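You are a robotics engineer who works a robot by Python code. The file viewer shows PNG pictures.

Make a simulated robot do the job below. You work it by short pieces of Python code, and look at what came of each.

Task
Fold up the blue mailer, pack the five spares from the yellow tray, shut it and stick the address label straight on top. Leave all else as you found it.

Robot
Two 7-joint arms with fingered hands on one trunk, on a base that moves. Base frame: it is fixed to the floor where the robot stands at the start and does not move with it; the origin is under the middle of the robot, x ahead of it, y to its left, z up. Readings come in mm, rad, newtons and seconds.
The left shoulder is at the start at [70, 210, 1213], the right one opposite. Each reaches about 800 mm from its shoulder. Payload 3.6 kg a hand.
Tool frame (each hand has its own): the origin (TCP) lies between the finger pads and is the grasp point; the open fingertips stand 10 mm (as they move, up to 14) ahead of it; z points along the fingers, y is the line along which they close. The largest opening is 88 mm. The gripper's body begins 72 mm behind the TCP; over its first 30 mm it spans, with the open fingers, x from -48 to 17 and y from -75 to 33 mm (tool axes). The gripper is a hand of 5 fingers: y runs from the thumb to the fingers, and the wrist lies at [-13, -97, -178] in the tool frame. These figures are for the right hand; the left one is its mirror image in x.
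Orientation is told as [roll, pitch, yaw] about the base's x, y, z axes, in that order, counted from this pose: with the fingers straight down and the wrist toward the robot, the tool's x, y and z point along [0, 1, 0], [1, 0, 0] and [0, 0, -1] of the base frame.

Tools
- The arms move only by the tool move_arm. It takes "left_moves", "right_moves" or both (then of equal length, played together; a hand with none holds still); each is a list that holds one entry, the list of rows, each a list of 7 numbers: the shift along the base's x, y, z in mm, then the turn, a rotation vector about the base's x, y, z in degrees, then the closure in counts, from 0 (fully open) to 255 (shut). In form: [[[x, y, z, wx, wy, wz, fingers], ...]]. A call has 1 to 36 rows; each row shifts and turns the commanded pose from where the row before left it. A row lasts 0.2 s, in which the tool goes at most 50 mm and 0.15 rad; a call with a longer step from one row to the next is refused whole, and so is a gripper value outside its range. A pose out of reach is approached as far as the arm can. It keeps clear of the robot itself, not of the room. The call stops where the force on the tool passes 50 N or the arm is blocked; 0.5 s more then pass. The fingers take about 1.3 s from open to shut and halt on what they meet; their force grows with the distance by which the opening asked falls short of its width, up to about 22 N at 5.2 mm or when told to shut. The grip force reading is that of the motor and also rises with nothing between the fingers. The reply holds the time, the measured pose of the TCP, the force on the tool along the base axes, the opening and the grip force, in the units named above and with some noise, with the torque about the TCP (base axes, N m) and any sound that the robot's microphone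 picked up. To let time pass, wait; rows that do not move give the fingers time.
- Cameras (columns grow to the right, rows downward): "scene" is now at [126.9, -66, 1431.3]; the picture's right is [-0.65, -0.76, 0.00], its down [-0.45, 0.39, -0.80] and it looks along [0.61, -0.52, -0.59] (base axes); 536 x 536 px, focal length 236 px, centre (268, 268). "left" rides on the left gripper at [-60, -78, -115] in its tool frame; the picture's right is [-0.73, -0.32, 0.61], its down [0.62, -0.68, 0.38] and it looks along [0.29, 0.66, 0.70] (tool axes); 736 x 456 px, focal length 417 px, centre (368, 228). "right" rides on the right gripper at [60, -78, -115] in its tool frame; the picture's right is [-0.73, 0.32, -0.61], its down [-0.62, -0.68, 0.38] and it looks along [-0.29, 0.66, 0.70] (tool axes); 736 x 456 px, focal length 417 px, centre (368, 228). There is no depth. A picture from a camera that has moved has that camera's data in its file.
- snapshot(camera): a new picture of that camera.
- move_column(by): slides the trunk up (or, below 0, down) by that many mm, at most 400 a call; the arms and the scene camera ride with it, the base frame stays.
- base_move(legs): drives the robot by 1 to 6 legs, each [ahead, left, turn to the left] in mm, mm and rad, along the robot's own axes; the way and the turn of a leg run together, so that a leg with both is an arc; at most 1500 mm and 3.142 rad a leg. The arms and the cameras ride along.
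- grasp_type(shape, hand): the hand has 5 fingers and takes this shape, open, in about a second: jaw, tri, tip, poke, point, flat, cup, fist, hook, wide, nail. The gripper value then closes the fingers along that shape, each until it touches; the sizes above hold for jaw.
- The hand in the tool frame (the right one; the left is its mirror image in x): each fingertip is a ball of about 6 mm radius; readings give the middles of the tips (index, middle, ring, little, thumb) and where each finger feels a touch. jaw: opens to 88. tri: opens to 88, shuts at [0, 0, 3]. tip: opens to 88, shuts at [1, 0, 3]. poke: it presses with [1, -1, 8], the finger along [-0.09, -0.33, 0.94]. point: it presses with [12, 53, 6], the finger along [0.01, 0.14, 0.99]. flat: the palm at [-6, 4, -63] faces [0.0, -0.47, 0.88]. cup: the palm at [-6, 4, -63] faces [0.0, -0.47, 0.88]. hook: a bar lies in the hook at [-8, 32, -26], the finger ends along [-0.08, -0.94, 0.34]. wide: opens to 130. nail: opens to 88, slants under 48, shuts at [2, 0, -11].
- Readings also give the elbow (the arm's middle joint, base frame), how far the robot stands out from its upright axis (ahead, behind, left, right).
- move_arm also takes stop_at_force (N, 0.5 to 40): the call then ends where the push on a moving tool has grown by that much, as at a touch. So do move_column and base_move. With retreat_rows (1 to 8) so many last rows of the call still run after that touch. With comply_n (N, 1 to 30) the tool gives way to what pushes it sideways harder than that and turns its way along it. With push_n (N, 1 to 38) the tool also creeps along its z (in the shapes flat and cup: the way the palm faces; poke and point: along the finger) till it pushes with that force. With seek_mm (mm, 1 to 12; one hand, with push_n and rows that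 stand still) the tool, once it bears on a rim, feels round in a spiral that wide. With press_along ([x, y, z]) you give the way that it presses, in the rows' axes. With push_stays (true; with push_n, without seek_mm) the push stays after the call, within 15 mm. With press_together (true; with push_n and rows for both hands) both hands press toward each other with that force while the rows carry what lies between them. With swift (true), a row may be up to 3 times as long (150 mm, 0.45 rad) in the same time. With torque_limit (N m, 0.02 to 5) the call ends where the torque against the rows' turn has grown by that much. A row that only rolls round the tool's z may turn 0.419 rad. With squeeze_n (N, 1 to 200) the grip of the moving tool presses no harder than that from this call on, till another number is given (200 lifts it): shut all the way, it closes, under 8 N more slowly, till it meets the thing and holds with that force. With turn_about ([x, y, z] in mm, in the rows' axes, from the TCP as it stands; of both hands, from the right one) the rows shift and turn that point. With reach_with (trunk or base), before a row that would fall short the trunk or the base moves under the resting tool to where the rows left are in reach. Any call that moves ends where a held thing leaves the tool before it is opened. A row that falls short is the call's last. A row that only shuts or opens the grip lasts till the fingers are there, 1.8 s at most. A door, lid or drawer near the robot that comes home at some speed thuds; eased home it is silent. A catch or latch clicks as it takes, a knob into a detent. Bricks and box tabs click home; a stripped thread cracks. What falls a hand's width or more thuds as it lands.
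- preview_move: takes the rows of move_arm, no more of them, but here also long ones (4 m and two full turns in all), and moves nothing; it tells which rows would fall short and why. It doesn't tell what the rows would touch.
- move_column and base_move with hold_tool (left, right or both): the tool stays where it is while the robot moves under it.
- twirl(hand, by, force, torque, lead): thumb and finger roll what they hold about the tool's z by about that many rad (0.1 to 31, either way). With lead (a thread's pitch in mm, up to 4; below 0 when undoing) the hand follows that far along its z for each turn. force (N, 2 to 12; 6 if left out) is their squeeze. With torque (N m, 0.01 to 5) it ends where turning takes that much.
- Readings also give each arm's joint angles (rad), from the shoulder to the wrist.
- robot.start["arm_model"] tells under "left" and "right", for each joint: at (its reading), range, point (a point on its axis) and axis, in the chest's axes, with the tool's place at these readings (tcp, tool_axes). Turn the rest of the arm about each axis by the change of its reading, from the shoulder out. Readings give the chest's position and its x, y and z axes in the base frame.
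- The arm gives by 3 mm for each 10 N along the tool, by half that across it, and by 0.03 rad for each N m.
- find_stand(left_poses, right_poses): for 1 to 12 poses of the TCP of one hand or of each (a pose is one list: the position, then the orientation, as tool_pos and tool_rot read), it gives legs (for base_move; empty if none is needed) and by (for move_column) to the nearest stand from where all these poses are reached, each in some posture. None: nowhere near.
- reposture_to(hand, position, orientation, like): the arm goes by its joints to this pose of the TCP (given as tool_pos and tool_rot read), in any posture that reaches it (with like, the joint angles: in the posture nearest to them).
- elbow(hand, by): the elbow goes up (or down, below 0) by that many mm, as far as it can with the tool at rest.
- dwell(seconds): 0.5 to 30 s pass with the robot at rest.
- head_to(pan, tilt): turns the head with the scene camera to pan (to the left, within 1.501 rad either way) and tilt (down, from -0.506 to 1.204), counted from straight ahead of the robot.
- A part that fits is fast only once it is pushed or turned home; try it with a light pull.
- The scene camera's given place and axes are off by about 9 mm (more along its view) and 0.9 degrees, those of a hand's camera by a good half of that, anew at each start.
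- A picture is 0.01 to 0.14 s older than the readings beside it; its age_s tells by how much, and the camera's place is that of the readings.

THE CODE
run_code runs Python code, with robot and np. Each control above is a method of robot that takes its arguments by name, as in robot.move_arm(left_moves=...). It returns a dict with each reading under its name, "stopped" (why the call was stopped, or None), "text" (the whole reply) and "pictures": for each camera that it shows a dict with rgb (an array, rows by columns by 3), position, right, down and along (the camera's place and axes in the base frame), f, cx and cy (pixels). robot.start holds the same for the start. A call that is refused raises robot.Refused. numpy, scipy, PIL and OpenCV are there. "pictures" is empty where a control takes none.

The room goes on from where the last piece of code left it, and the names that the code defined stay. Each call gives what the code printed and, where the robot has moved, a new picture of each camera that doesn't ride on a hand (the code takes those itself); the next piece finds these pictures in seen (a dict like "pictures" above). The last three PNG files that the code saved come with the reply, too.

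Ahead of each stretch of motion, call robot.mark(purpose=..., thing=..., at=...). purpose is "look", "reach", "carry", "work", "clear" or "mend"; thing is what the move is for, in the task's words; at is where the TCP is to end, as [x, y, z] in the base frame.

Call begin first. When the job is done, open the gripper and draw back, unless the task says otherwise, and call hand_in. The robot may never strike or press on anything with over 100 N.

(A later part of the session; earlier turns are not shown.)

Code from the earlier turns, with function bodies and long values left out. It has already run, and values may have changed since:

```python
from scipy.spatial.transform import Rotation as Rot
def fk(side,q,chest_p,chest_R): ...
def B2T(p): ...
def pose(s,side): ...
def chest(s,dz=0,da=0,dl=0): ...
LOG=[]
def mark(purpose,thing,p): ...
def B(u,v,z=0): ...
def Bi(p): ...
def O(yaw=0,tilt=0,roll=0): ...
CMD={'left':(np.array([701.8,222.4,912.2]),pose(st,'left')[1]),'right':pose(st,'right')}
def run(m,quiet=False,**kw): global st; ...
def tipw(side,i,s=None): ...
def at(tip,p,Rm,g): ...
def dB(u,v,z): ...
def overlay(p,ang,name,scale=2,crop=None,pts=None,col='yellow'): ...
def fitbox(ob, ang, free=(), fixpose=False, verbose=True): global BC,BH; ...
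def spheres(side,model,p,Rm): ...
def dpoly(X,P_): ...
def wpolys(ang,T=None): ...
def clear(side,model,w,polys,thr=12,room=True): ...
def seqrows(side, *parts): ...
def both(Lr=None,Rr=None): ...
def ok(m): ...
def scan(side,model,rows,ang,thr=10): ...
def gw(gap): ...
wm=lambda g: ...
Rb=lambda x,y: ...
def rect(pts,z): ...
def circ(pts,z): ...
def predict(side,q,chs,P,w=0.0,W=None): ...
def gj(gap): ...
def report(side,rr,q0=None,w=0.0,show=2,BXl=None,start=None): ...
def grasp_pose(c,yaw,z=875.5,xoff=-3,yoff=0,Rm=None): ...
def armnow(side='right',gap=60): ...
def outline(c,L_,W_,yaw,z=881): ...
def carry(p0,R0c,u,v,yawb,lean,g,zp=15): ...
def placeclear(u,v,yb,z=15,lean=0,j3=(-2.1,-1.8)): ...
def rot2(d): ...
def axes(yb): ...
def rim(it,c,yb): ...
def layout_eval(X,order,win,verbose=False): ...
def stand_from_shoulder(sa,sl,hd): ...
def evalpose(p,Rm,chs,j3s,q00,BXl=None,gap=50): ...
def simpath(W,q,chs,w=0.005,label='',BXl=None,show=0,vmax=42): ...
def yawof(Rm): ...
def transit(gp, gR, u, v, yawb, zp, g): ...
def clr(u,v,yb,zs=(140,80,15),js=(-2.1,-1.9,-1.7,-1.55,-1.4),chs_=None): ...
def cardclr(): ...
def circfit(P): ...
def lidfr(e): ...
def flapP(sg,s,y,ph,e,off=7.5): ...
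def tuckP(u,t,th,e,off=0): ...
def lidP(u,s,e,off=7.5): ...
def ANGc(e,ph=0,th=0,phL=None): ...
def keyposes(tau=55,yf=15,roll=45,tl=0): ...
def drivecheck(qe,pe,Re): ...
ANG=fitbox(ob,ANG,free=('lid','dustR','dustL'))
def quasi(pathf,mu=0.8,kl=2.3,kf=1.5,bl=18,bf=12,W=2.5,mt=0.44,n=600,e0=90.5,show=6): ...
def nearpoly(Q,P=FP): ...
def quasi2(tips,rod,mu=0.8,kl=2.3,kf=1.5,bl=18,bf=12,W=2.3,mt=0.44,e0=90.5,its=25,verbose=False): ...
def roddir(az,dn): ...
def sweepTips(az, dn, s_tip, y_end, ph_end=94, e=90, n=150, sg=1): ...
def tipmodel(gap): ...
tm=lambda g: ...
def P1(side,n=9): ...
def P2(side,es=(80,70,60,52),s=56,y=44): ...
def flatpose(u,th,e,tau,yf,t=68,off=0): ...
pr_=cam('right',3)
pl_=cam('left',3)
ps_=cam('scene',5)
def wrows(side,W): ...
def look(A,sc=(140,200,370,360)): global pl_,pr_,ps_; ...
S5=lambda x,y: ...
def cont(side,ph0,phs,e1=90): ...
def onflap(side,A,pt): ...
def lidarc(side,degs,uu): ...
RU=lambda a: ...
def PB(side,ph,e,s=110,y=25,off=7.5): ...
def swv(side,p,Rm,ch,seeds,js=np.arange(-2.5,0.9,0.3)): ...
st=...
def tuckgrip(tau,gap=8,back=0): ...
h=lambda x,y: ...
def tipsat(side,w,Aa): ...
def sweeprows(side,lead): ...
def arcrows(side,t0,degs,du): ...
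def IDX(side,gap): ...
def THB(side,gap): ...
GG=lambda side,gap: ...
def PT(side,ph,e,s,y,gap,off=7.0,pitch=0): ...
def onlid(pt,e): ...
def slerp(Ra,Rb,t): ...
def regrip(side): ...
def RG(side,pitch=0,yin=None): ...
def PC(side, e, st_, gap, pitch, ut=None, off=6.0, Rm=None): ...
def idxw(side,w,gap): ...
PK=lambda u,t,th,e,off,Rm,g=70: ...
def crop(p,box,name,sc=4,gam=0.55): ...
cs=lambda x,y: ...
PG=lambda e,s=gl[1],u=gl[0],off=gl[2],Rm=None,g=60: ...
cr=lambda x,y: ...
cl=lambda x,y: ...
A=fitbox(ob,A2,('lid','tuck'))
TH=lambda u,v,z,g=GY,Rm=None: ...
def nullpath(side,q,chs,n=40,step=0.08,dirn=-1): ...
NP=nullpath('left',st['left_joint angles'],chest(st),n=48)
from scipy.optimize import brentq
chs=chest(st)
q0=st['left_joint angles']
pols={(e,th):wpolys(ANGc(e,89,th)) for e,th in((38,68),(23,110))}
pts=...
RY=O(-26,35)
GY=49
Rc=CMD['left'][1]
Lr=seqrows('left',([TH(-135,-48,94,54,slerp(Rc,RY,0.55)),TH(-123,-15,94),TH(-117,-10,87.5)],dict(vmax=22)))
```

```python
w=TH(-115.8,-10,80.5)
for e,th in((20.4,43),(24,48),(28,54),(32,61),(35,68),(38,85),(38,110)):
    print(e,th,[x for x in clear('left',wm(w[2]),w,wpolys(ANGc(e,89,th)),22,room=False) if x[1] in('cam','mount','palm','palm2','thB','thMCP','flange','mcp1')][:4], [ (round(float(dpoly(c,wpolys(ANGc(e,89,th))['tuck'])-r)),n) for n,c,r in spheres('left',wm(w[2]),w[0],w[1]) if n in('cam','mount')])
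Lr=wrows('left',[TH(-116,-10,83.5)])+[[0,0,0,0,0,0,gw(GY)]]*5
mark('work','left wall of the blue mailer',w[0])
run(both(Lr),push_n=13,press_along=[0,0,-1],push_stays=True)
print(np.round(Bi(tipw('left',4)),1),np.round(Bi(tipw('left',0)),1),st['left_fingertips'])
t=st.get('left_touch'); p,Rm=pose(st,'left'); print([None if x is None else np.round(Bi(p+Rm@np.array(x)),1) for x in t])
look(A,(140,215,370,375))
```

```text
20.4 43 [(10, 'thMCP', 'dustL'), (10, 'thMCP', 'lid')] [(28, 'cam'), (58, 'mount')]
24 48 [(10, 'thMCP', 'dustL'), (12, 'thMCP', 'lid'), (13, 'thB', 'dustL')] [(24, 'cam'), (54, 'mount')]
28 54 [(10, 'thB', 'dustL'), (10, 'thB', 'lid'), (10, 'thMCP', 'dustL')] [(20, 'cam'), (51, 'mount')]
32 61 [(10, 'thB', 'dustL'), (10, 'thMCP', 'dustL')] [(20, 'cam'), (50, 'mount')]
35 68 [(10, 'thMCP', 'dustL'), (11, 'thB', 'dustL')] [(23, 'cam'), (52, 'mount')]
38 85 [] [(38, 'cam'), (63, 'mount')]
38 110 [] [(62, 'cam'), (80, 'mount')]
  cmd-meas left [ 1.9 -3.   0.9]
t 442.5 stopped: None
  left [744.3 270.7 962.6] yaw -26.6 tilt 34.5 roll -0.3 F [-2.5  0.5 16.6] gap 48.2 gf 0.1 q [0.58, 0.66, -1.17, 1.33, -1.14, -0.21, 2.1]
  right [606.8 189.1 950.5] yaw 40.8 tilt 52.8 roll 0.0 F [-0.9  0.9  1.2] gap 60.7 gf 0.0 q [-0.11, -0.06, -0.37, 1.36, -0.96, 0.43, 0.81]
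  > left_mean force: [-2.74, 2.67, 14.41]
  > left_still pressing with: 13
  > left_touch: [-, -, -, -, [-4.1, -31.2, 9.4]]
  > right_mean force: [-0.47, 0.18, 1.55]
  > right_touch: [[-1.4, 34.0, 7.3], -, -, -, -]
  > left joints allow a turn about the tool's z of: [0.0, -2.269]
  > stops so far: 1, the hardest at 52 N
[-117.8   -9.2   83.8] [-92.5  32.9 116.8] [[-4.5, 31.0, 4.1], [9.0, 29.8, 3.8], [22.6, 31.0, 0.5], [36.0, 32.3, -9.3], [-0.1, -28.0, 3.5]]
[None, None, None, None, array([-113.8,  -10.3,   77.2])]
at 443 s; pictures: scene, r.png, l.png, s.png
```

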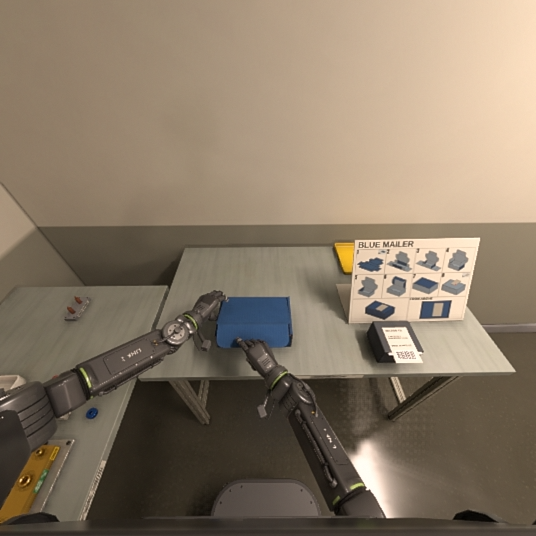

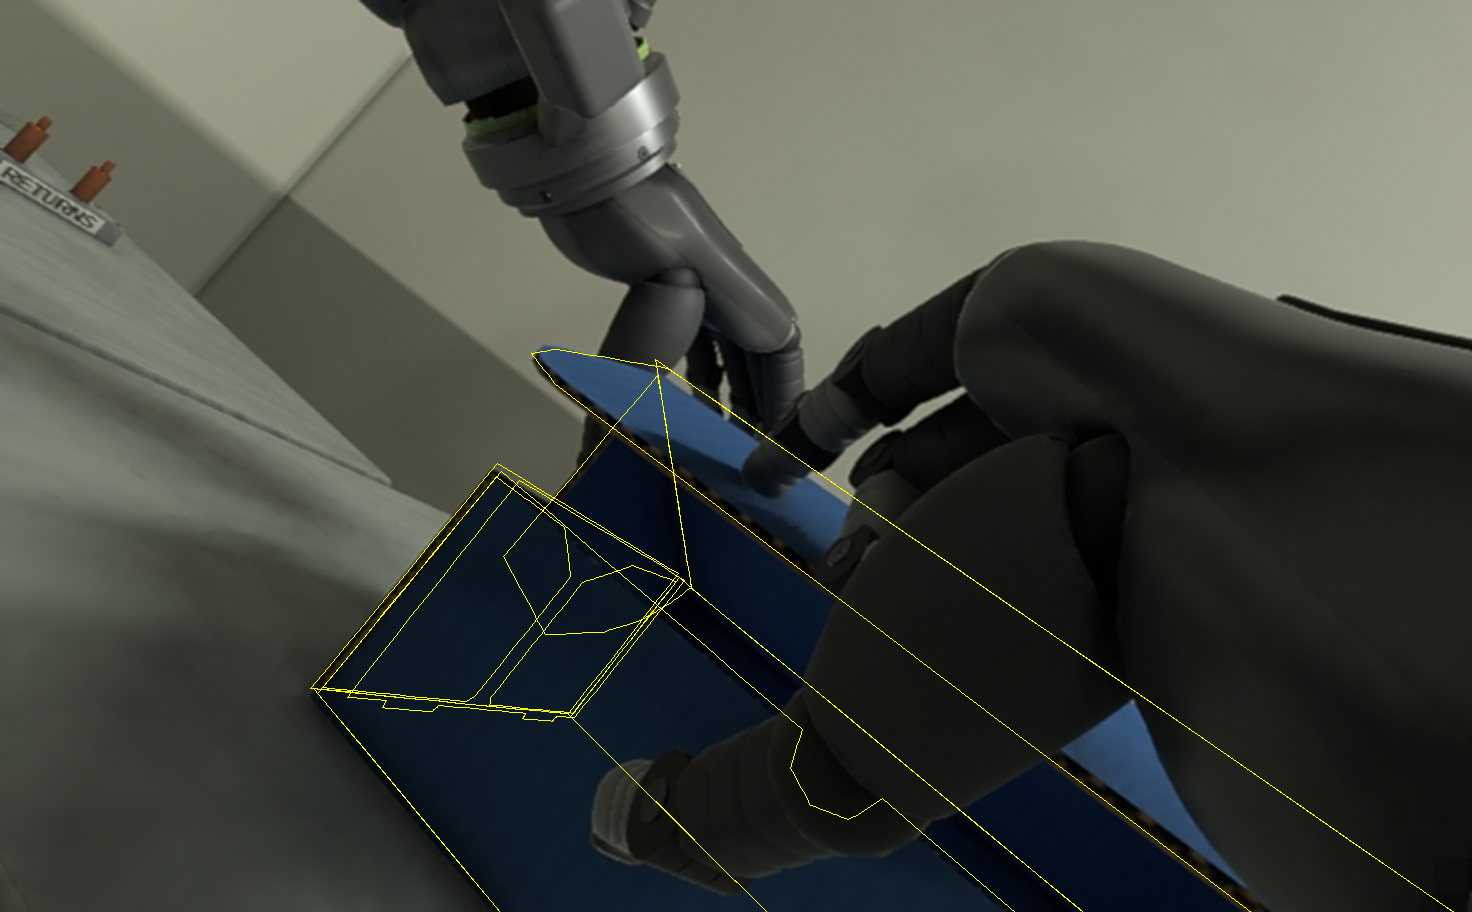

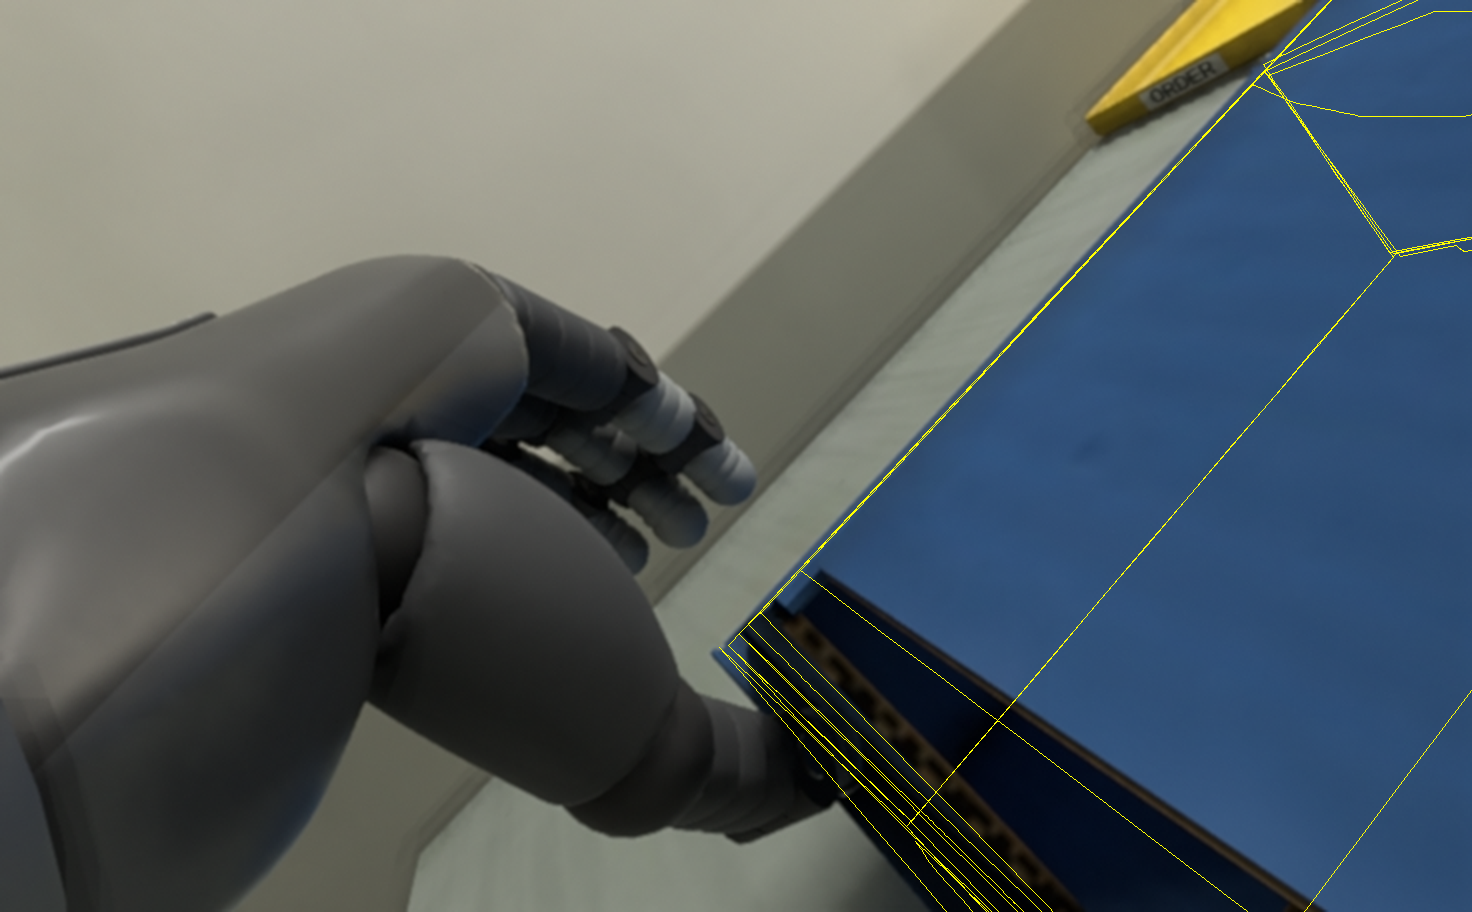

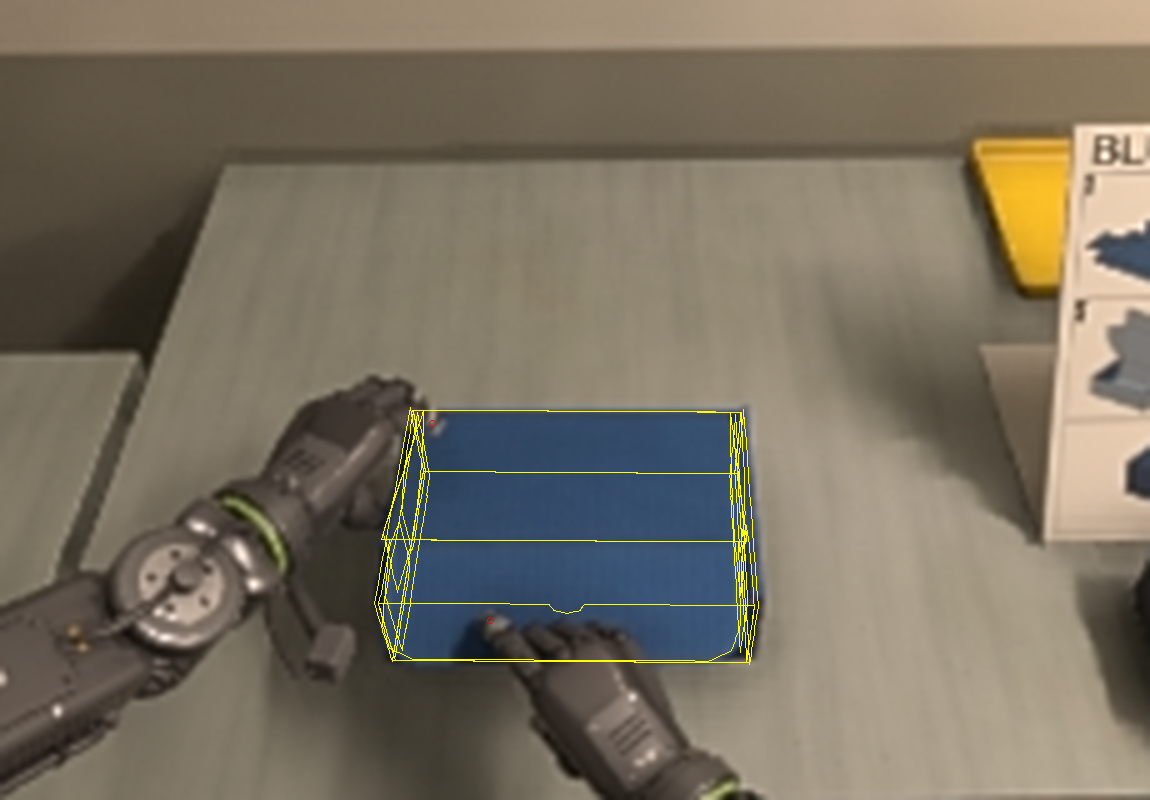

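```python
CMD['right']=(pose(st,'right')[0]+dB(0,1,0),CMD['right'][1])
E0=tuckP(0,68,42.5,20.2); pR0=CMD['right'][0].copy(); RT2=CMD['right'][1]
EP=[(21,44.5,63,1),(24,48,66,2),(27.5,53,68,3),(31,58.5,68,3.5),(33.5,63,68,4),(35,66,68,4)]
W2=[(pR0+dB(*(tuckP(0,68,th,e)-E0+np.array([0,od,-0.2*od]))),RT2,gj(g)) for e,th,g,od in EP]
Rr=wrows('right',W2); print(np.round(np.array(Rr),1)); Rr+=[[0,0,0,0,0,0,Rr[-1][6]]]*2
m=both(None,Rr)
if ok(m):
    mark('work','tuck flap of the blue mailer',W2[-1][0])
    run(m)
    for sd in('right','left'): print(sd,np.round(Bi(tipw(sd,0)),1),np.round(Bi(tipw(sd,4)),1),np.round(B2T(st[sd+'_mean force']),1))
    A2=ANGc(35,89,66)
    look(A2,(140,215,370,375))
```

```text
[[ 2.1 -0.9  0.4  0.   0.   0.  72.4]
 [ 3.8 -1.7  6.4  0.   0.   0.  63.8]
 [ 5.2 -2.3  6.3  0.   0.   0.  58. ]
 [ 5.5 -2.4  5.7  0.   0.   0.  58. ]
 [ 4.6 -2.1  3.3  0.   0.   0.  58. ]
 [ 2.8 -1.3  1.7  0.   0.   0.  58. ]]
8 rows: every row is in reach
  cmd-meas right [-1.7  0.7  0.2]
t 445.9 stopped: None
  left [746.5 269.8 961.2] yaw -26.6 tilt 34.7 roll -0.1 F [ 0.5 -0.3 12.5] gap 74.8 gf 0.1 q [0.57, 0.66, -1.16, 1.32, -1.17, -0.2, 2.11]
  right [635.7 188.1 974.1] yaw 40.7 tilt 52.8 roll 0.1 F [-0.5 -0.   1.5] gap 69.4 gf 0.1 q [-0.03, -0.0, -0.44, 1.39, -0.96, 0.34, 0.92]
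  > left_mean force: [0.8, -0.72, 11.17]
  > left_still pressing with: 13
  > left_touch: [-, -, -, -, [-4.3, -31.4, 6.3]]
  > right_mean force: [-0.2, 0.17, 0.63]
  > right_touch: [-, [-9.4, -2.6, -21.8], [-21.4, -7.6, -28.0], -, -]
  > right joints allow a turn about the tool's z of: [0.349, -4.538]
  > stops so far: 1, the hardest at 52 N
right [-42.4 -76.5 144. ] [  -9.8 -114.4   79.9] [-0.3  0.1  0.6]
left [-91.6  35.  115.5] [-117.4  -10.9   84.1] [ 1.  -0.3 11.2]
at 450 s; pictures: scene, r.png, l.png, s.png
```

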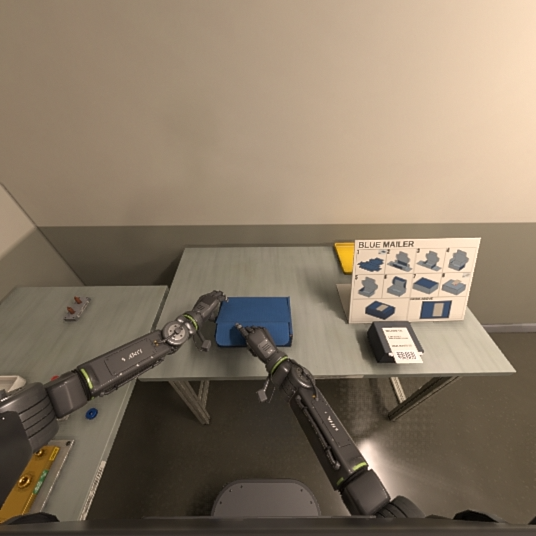

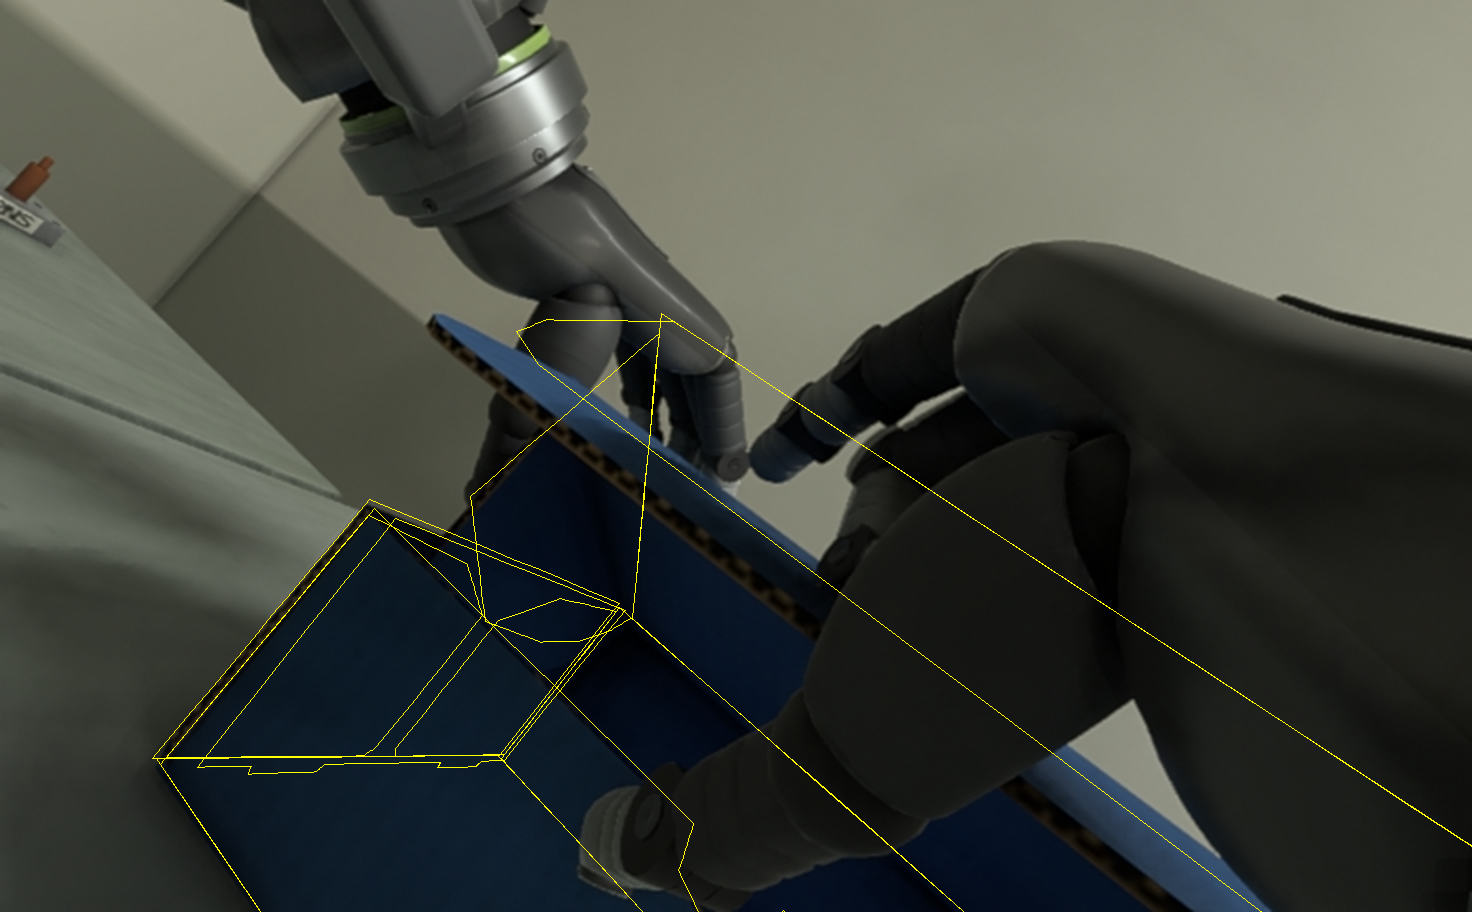

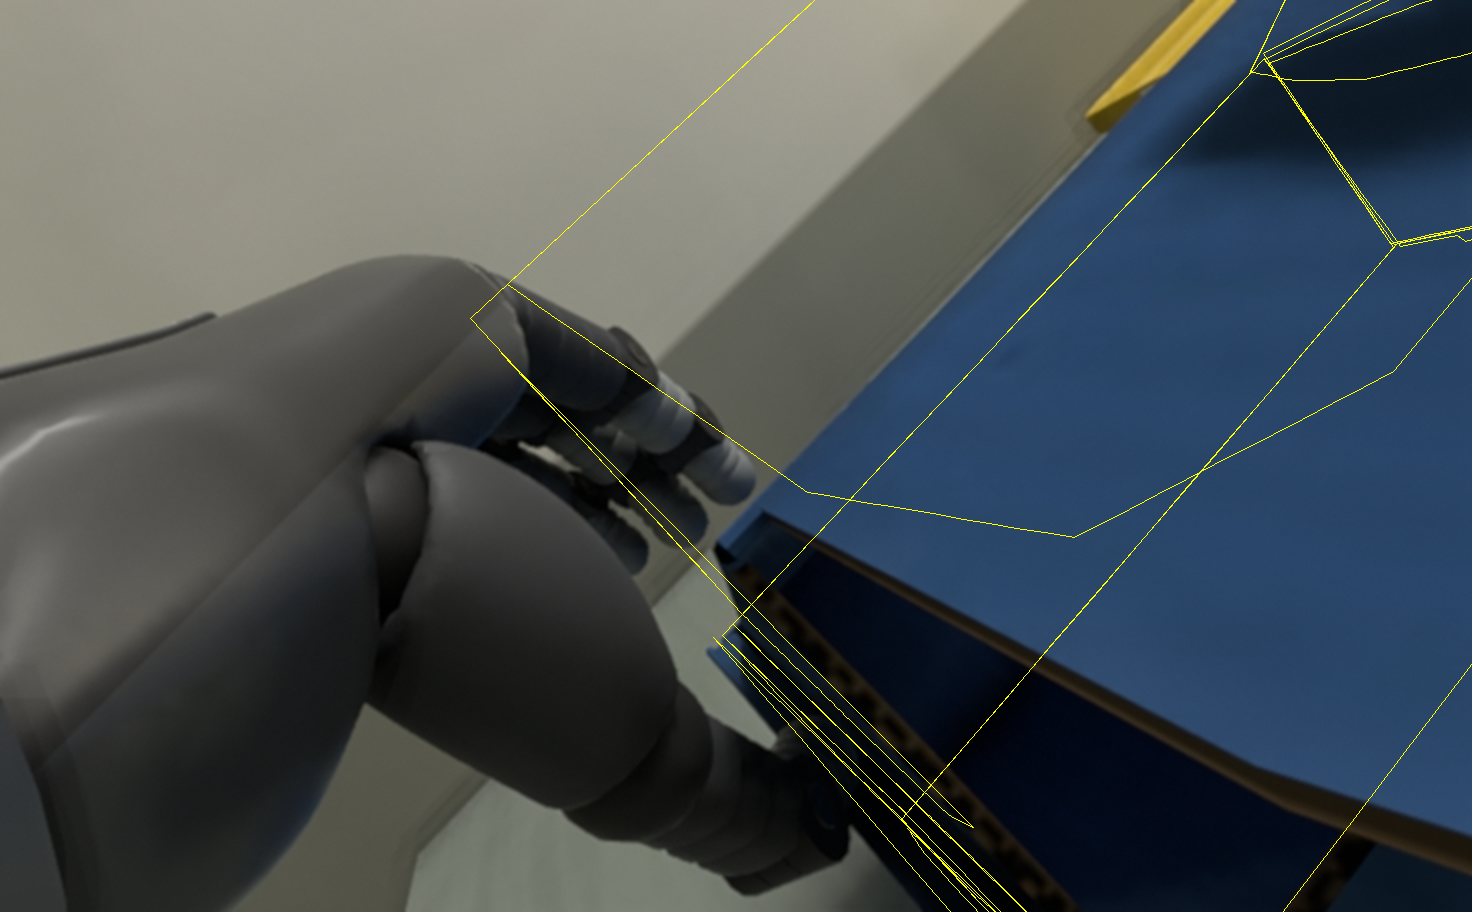

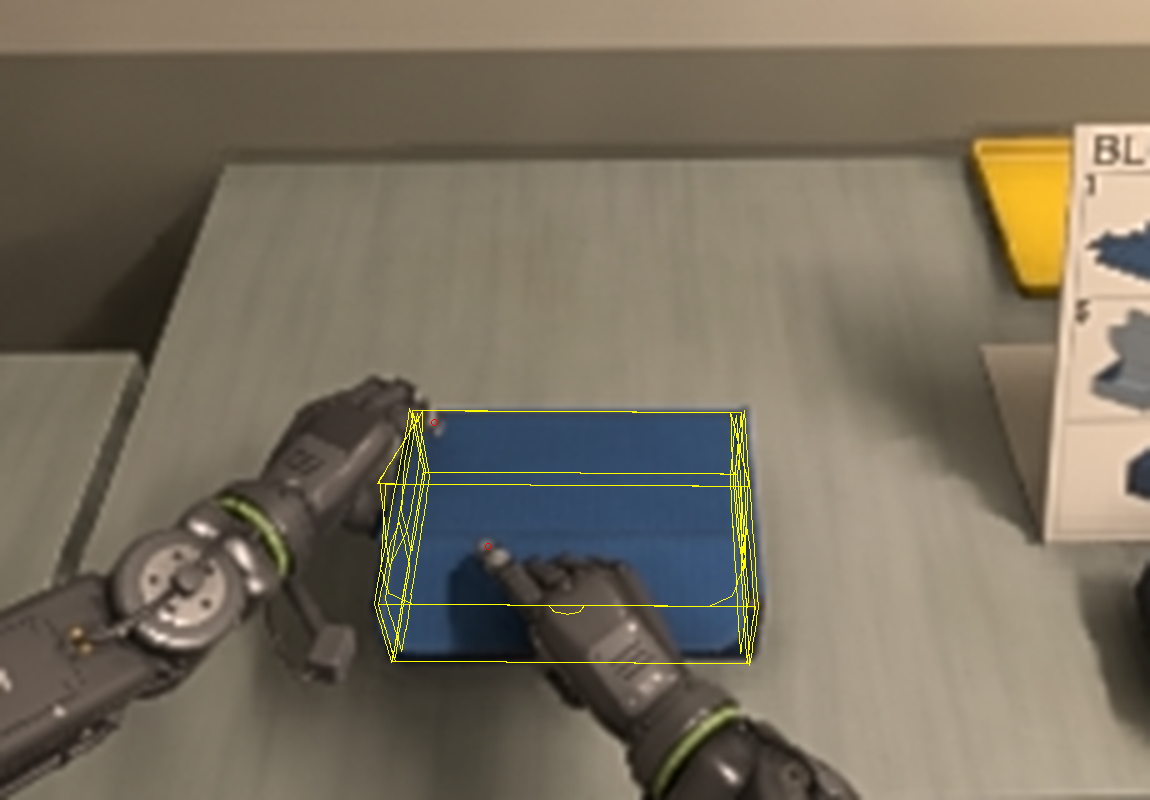

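```python
A2=ANGc(23,90,33)
ob=[(pr_,('front',8),h(372,507)),(pr_,('front',0),h(158,765)),(pr_,('tuck',6),h(433,321)),
    (pl_,('lid',3),h(724,552)),(pl_,('tuck',0),h(766,517)),(pl_,('tuck',7),h(1272,787)),(pl_,('outL',3) if False else (-120,77,77),h(708,652)),
    (ps_,('back',2),S5(746,408)),(ps_,('back',3),S5(409,410)),(ps_,('lid',2),S5(750,530)),(ps_,('front',1),S5(754,661))]
A=fitbox(ob,A2,('lid','tuck')); ANG.update(A)
e1=180-A['back']-A['lid']; p,Rm=pose(st,'right')
def ontuck(pt,th,e):
    o=tuckP(0,0,th,e); a=tuckP(0,1,th,e)-o; b=tuckP(0,0,th,e,1)-o; return np.array([pt[0],(pt-o)@a,(pt-o)@b])
print('e',e1,'edge',tuckP(0,68,A['tuck'],e1),[np.round(ontuck(Bi(p+Rm@np.array(x)),A['tuck'],e1),1) for x in st['right_touch'] if x is not None],'idx',np.round(ontuck(Bi(tipw('right',0)),A['tuck'],e1),1))
overlay(pr_,A,'r.png',2); overlay(pl_,A,'l.png',2)
# closed tips seen earlier
for s in LOG[::-1]:
    if s['right_shape']=='tip' and s['right_finger_gap']<12: print(s['right_finger_gap'],s['right_fingertips']); break
```

```text
BC [735.9 162.6 860. ] BH 0.0 {'front': 90, 'back': 90.2, 'earBR': 90, 'earFR': 90, 'outR': 90, 'inR': 180, 'lid': 68.5, 'earBL': 90, 'earFL': 90, 'outL': 90, 'inL': 180, 'dustR': 90, 'dustL': 90, 'tuck': 30.2} res [ 3.4  2.1  3.9  0.6 -2.7 -3.9 -0.1  1.5 -1.8 -1.3  0.3 -0.1 -1.3 -4.3 -2.9 -0.1  0.7 -0.3 -0.9  1.4 -2.7 -1.5]
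e 21.299999999999997 edge [   0.  -129.1  119.2] [array([-6.1, 46.6,  2.7]), array([ 8.2, 44.9,  2.1])] idx [-43.   14.5  16.7]
11.4 [[1.9, 8.9, 2.4], [-7.4, -1.6, -49.3], [-20.8, -3.9, -55.0], [-30.8, -4.4, -59.8], [1.8, -10.1, 1.3]]
at 450 s; pictures: r.png, l.png
```

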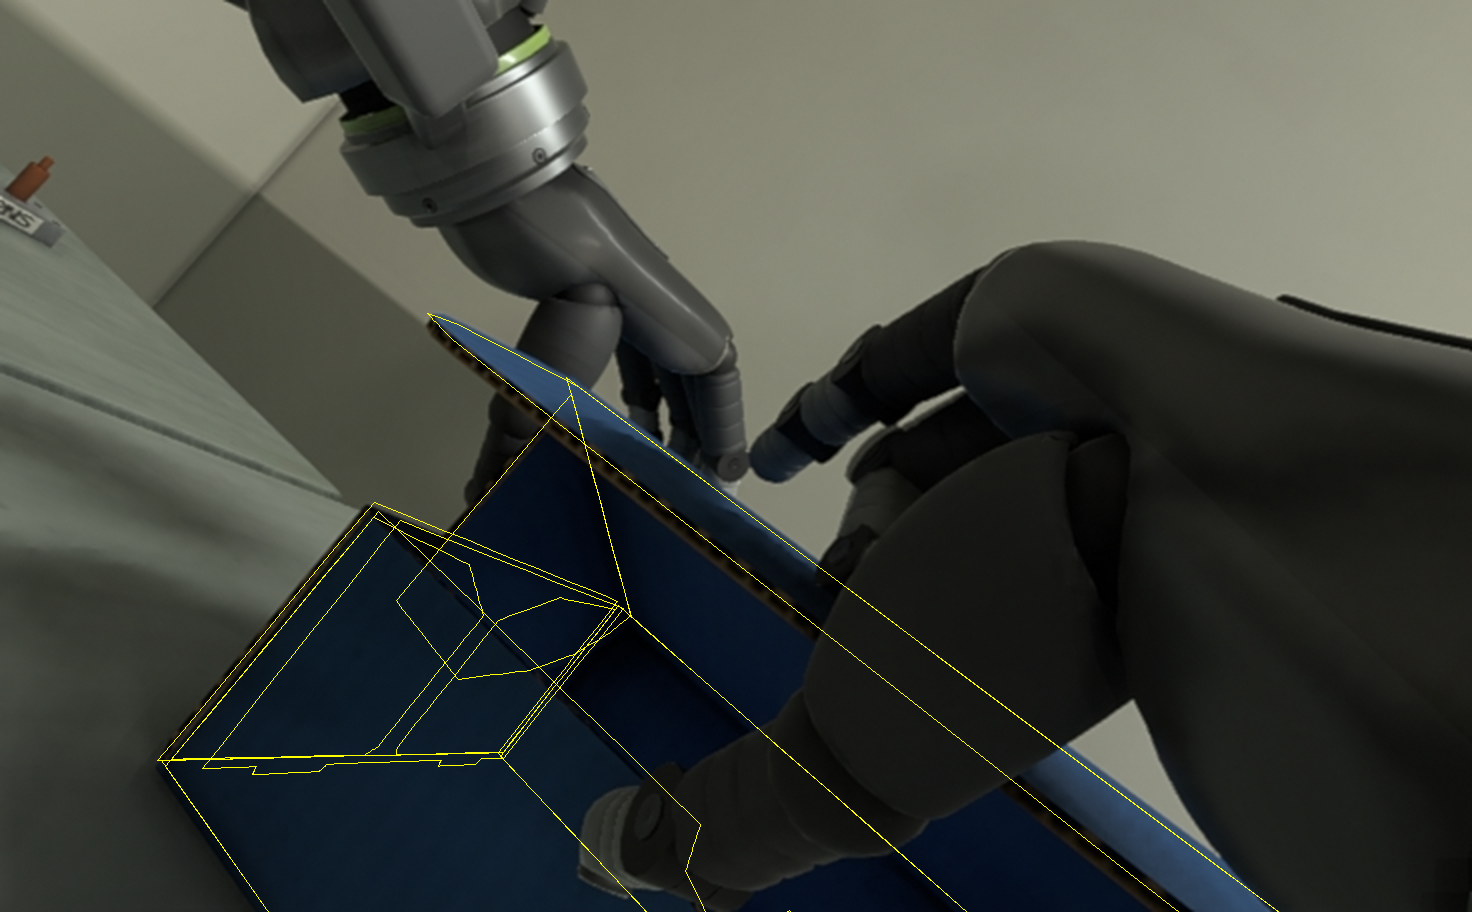

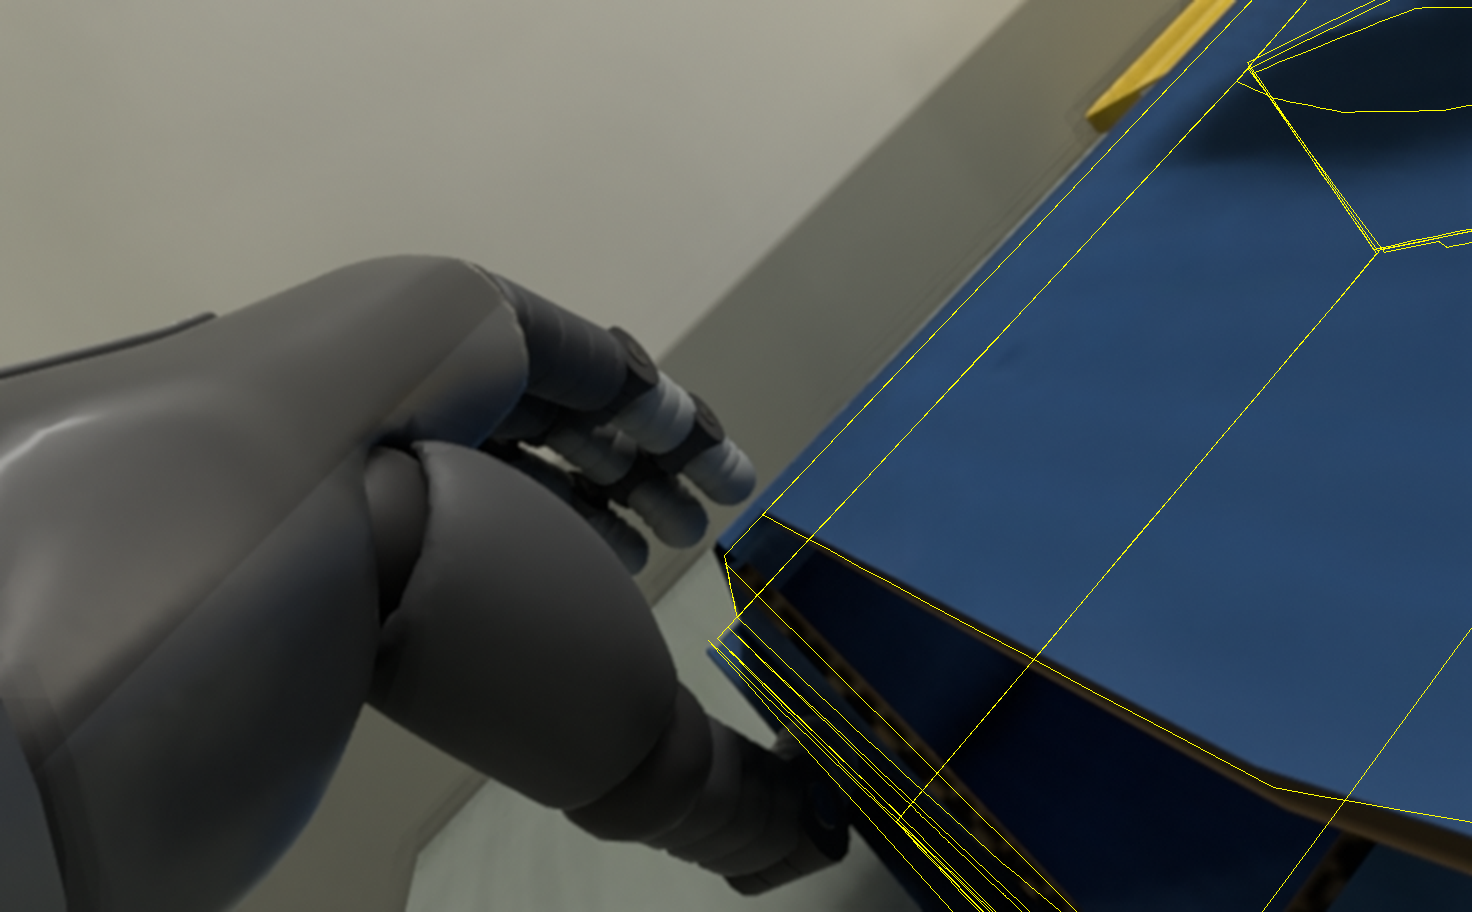

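```python
CMD['right']=(pose(st,'right')[0],CMD['right'][1])
Rc=CMD['right'][1]; RP=O(37,63)
MID=np.array([1.5,-0.6,2.0])
wp=at(MID,B(*tuckP(-45,61,30,22.5,1)),RP,255)
W2=[]
for k,g in((0.15,60),(0.42,47),(0.72,34),(0.92,24),(1,16)):
    Rm=slerp(Rc,RP,k); W2.append((CMD['right'][0]+(wp[0]-CMD['right'][0])*k+dB(0,0,2)*np.sin(np.pi*k),Rm,gj(g)))
    K=[np.round(ontuck(Bi(W2[-1][0]+Rm@np.array(x)),30,22)[1:]).tolist() for x in ((-9.4,-2.6,-21.8),(-21.4,-7.6,-28),IDX('right',g),THB('right',g))]; print(K)
Rr=wrows('right',W2)+[[0,0,0,0,0,0,255]]
report('right',Rr,show=3); m=both(None,Rr)
if ok(m):
    mark('mend','tuck flap of the blue mailer',wp[0])
    run(m,squeeze_n=6)
    p,Rm=pose(st,'right')
    print([np.round(ontuck(Bi(tipw('right',i)),30,22.5),1) for i in(0,4)],st['right_fingertips'])
    A2=ANGc(22.5,90,30)
    look(A2,(140,215,370,375))
```

```text
[[51.0, 3.0], [49.0, 2.0], [23.0, 16.0], [63.0, -38.0]]
[[57.0, 8.0], [56.0, 7.0], [32.0, 17.0], [63.0, -28.0]]
[[64.0, 11.0], [63.0, 10.0], [42.0, 17.0], [65.0, -20.0]]
[[68.0, 13.0], [67.0, 11.0], [49.0, 16.0], [66.0, -14.0]]
[[70.0, 13.0], [69.0, 11.0], [52.0, 13.0], [66.0, -10.0]]
2 [620. 201. 985.] [-0.1 -0.2 -0.3  1.4 -0.9  0.5  0.7] e0 m0.24 elb [ 213.  -26. 1097.] card 341(11) lid-arm 54 hand 9(13) wall 536
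5 [614. 205. 987.] [-0.1 -0.2 -0.2  1.3 -0.9  0.6  0.6] e0 m0.19 elb [ 207.  -12. 1100.] card 349(11) lid-arm 61 hand 1(12) wall 549
min card, box-arm, box-hand, wall [324.  39.   1. 516.]
6 rows: every row is in reach
  cmd-meas right [-0.1 -0.9  0.4]
t 455.1 stopped: None
  left [746.7 270.3 961. ] yaw -26.6 tilt 34.7 roll 0.0 F [ 0.9  0.5 12. ] gap 74.8 gf 0.0 q [0.57, 0.65, -1.15, 1.32, -1.18, -0.2, 2.12]
  right [614.4 206.3 986.7] yaw 36.8 tilt 63.0 roll 0.3 F [-0.1 -0.   1.1] gap 9.2 gf 5.6 q [-0.12, -0.15, -0.33, 1.33, -0.72, 0.55, 0.52]
  > left_still pressing with: 13
  > left_touch: [-, -, -, -, [-4.8, -31.3, 6.7]]
  > right_touch: [[0.5, 4.9, 5.6], -, -, -, [0.6, -4.9, -4.9]]
  > right joints allow a turn about the tool's z of: [0.0, -4.189]
  > stops so far: 1, the hardest at 52 N
[array([-48. ,  55.4,   6.4]), array([-42.6,  65.5,  -5.8])] [[0.3, 7.5, 3.5], [-7.1, -1.6, -47.1], [-20.8, -4.2, -54.2], [-31.3, -3.5, -59.2], [1.0, -9.0, 0.7]]
at 459 s; pictures: scene, r.png, l.png, s.png
```

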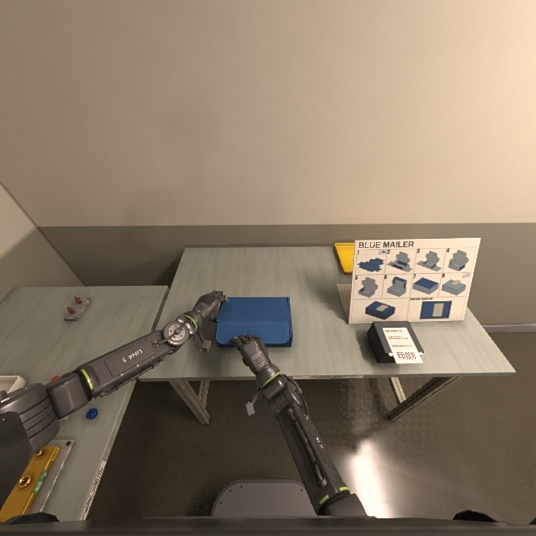

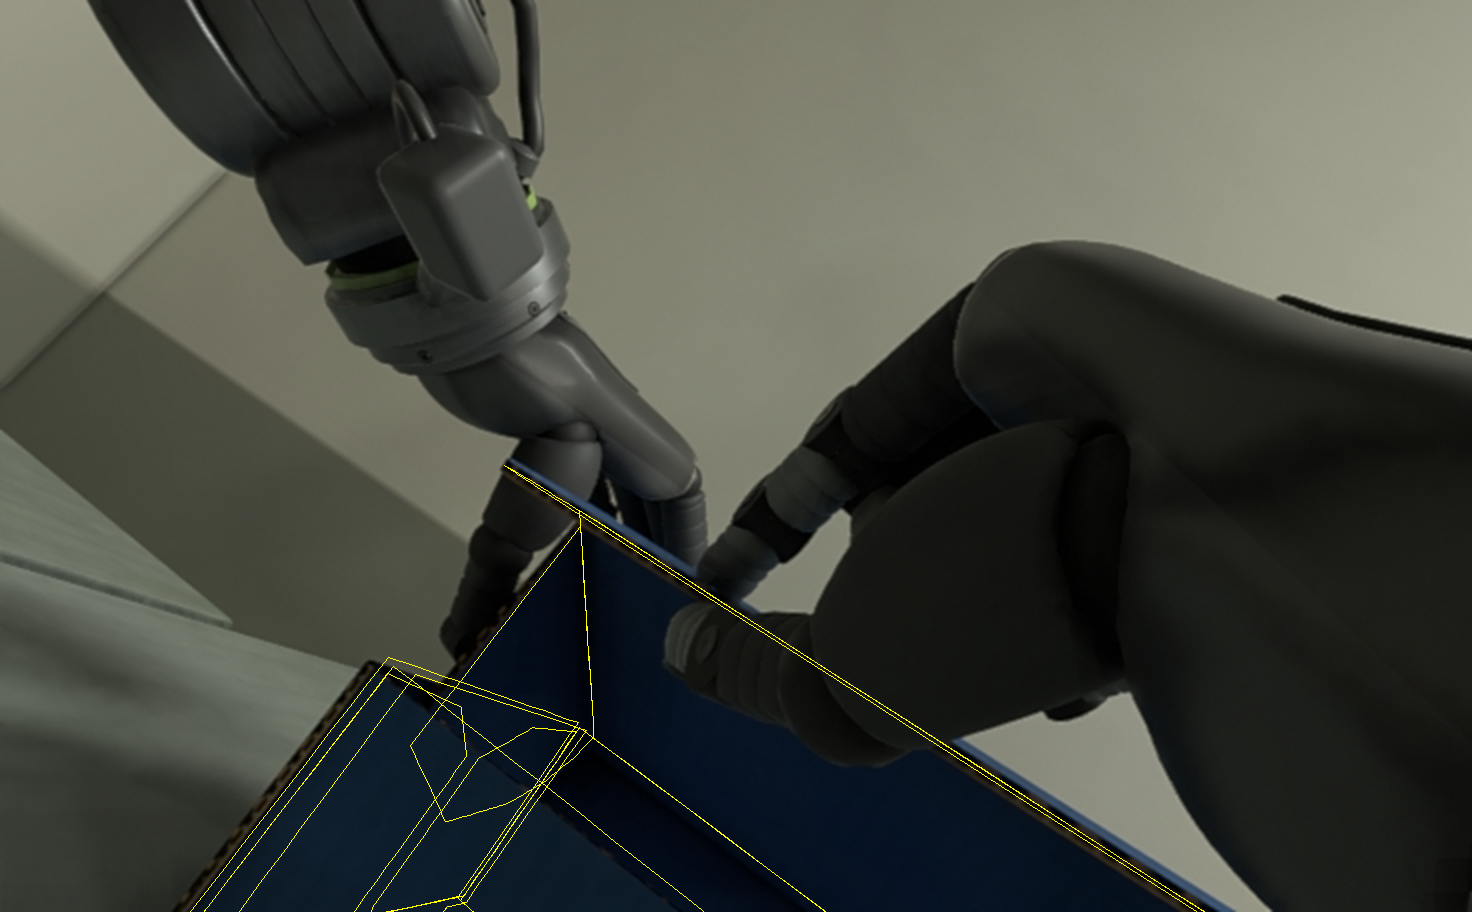

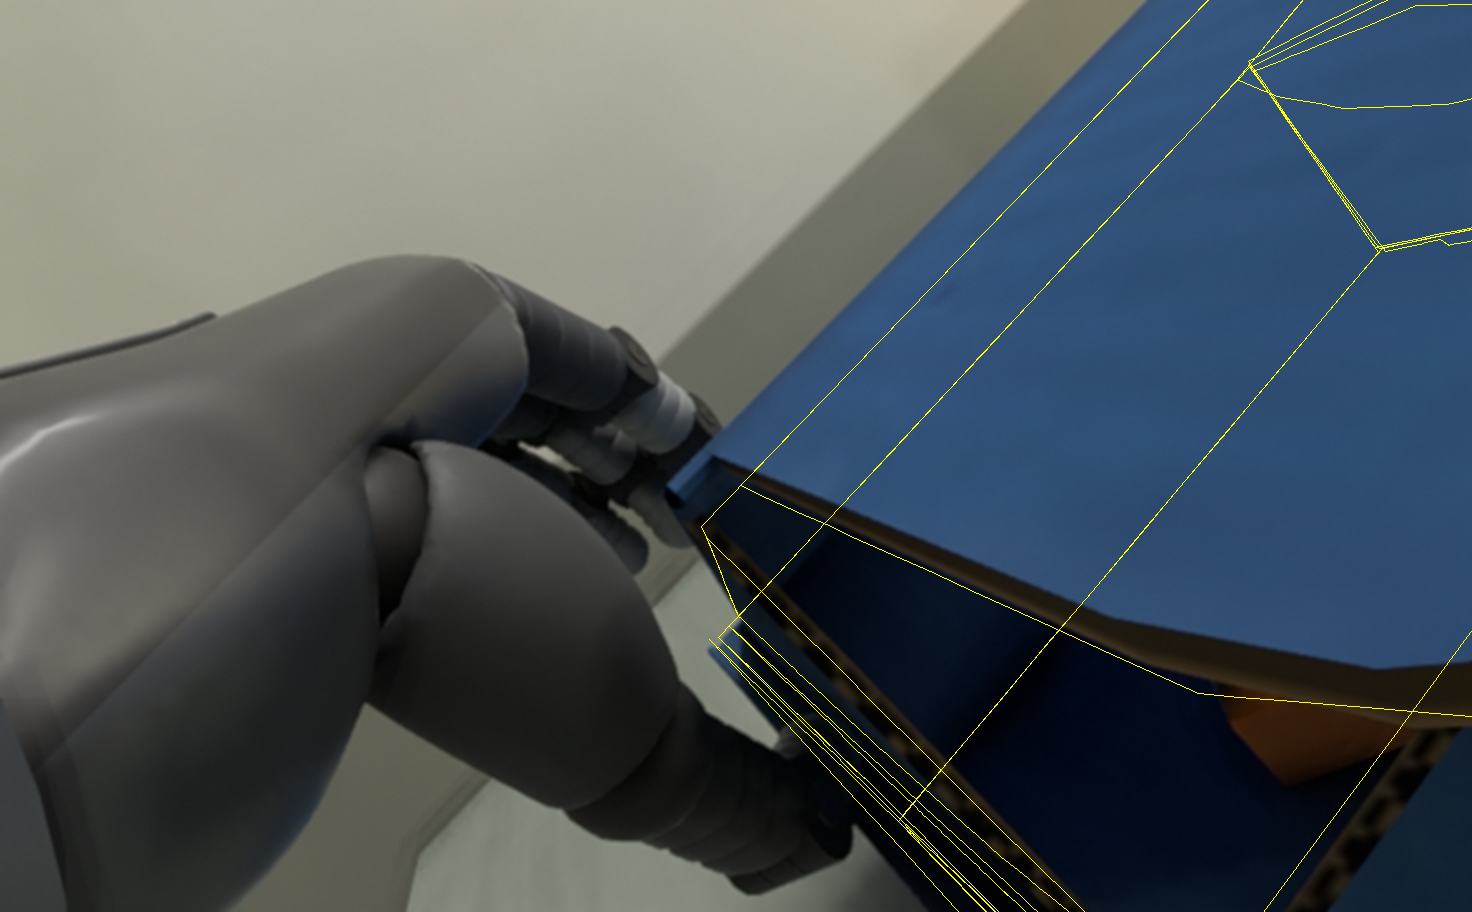

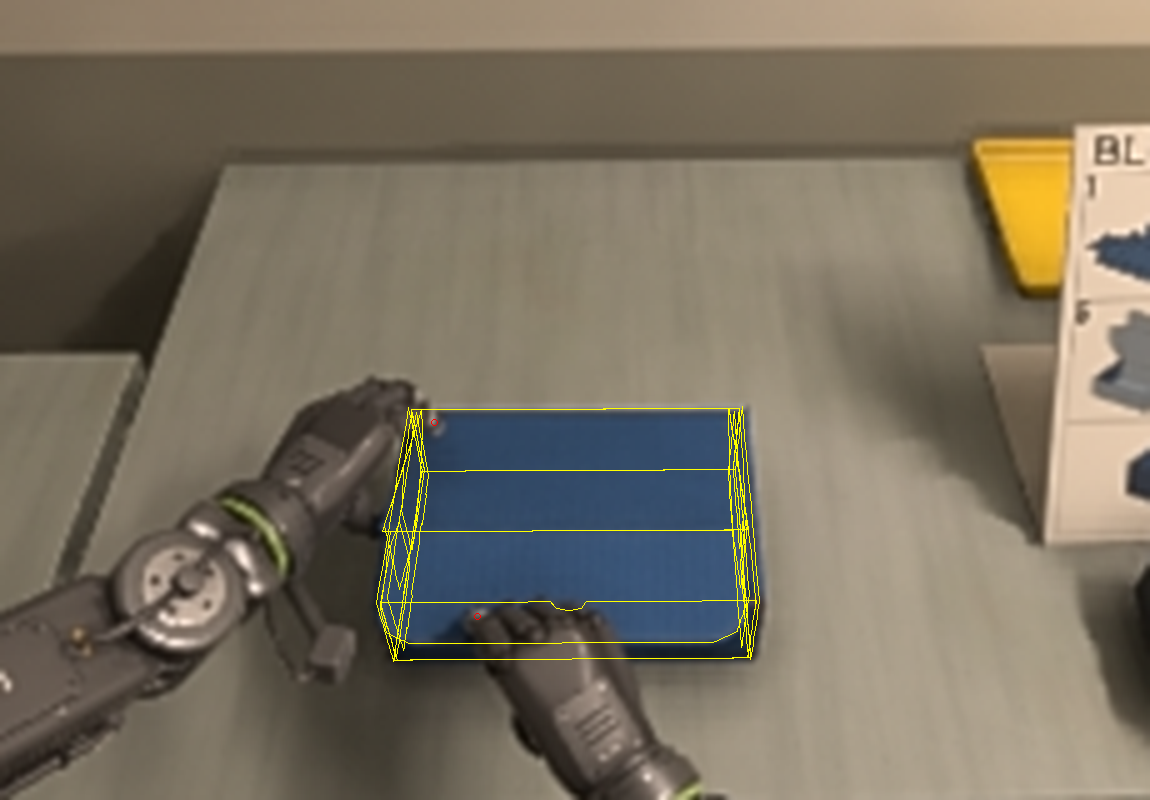

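```python
iR=Bi(tipw('right',0)); print(ontuck(iR,33,23.7))
t0,o0=ontuck(iR,33,23.7)[1:]
pR0=pose(st,'right')[0]; RP=CMD['right'][1]; CMD['right']=(pR0,RP)
def PP(e,th,od,dg=0):
    al=(th-e)-(33-23.7); t=t0-5.5*np.radians(al)
    return (pR0+dB(*(tuckP(iR[0],t,th,e,o0)-iR+np.array([0,od,-0.3*od])))-RP[:,1]*dg,RP,255)
EP=[(24.7,37,1,0),(26,42,2,0),(27.5,47,2.5,0.3),(29,52,3,0.7),(30.5,57,3,1.2),(32,62,3,2)]
W2=[PP(*x) for x in EP]
Rr=wrows('right',W2); print(np.round(np.array(Rr),1)); Rr+=[[0,0,0,0,0,0,255]]*2
m=both(None,Rr)
if ok(m):
    mark('work','tuck flap of the blue mailer',W2[-1][0])
    run(m)
    for sd in('right','left'): print(sd,np.round(Bi(tipw(sd,0)),1),np.round(Bi(tipw(sd,4)),1),np.round(B2T(st.get(sd+'_mean force',st[sd+'_contact_force'])),1))
    A2=ANGc(32,90,62)
    look(A2,(140,215,370,375))
```

```text
[-48.   56.8   5.6]
[[  2.4  -1.   -0.9   0.    0.    0.  255. ]
 [  3.1  -1.3  -0.8   0.    0.    0.  255. ]
 [  2.9  -1.3  -0.2   0.    0.    0.  255. ]
 [  3.1  -1.4  -0.3   0.    0.    0.  255. ]
 [  2.8  -1.4  -0.2   0.    0.    0.  255. ]
 [  3.   -1.5  -0.4   0.    0.    0.  255. ]]
8 rows: every row is in reach
  cmd-meas right [ 2.7  2.1 -1.7]
t 463.3 stopped: None
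  left [745.6 269.3 962.3] yaw -26.8 tilt 34.8 roll 0.1 F [ 2.7  1.4 12.6] gap 74.8 gf 0.1 q [0.56, 0.65, -1.14, 1.32, -1.2, -0.19, 2.13]
  right [630.7 203.7 985.8] yaw 36.9 tilt 63.4 roll 0.3 F [-5.9 -1.5  3.5] gap 8.3 gf 5.7 q [-0.04, -0.08, -0.42, 1.26, -0.5, 0.52, 0.39]
  > left_mean force: [2.36, -0.3, 11.85]
  > left_still pressing with: 13
  > left_touch: [-, -, -, -, [-2.9, -30.6, 7.0]]
  > right_mean force: [-6.47, 1.47, 3.01]
  > right_touch: [[-4.1, 6.9, 7.8], -, -, -, [0.3, -7.9, -4.0]]
  > right joints allow a turn about the tool's z of: [0.175, -4.363]
  > stops so far: 1, the hardest at 52 N
right [ -45.3 -100.2  130.9] [ -39.5 -107.1  115.4] [-6.5 -1.2  3. ]
left [-90.1  32.5 116.6] [-116.5  -12.2   85.2] [ 2.3  0.7 11.8]
at 467 s; pictures: scene, r.png, l.png, s.png
```

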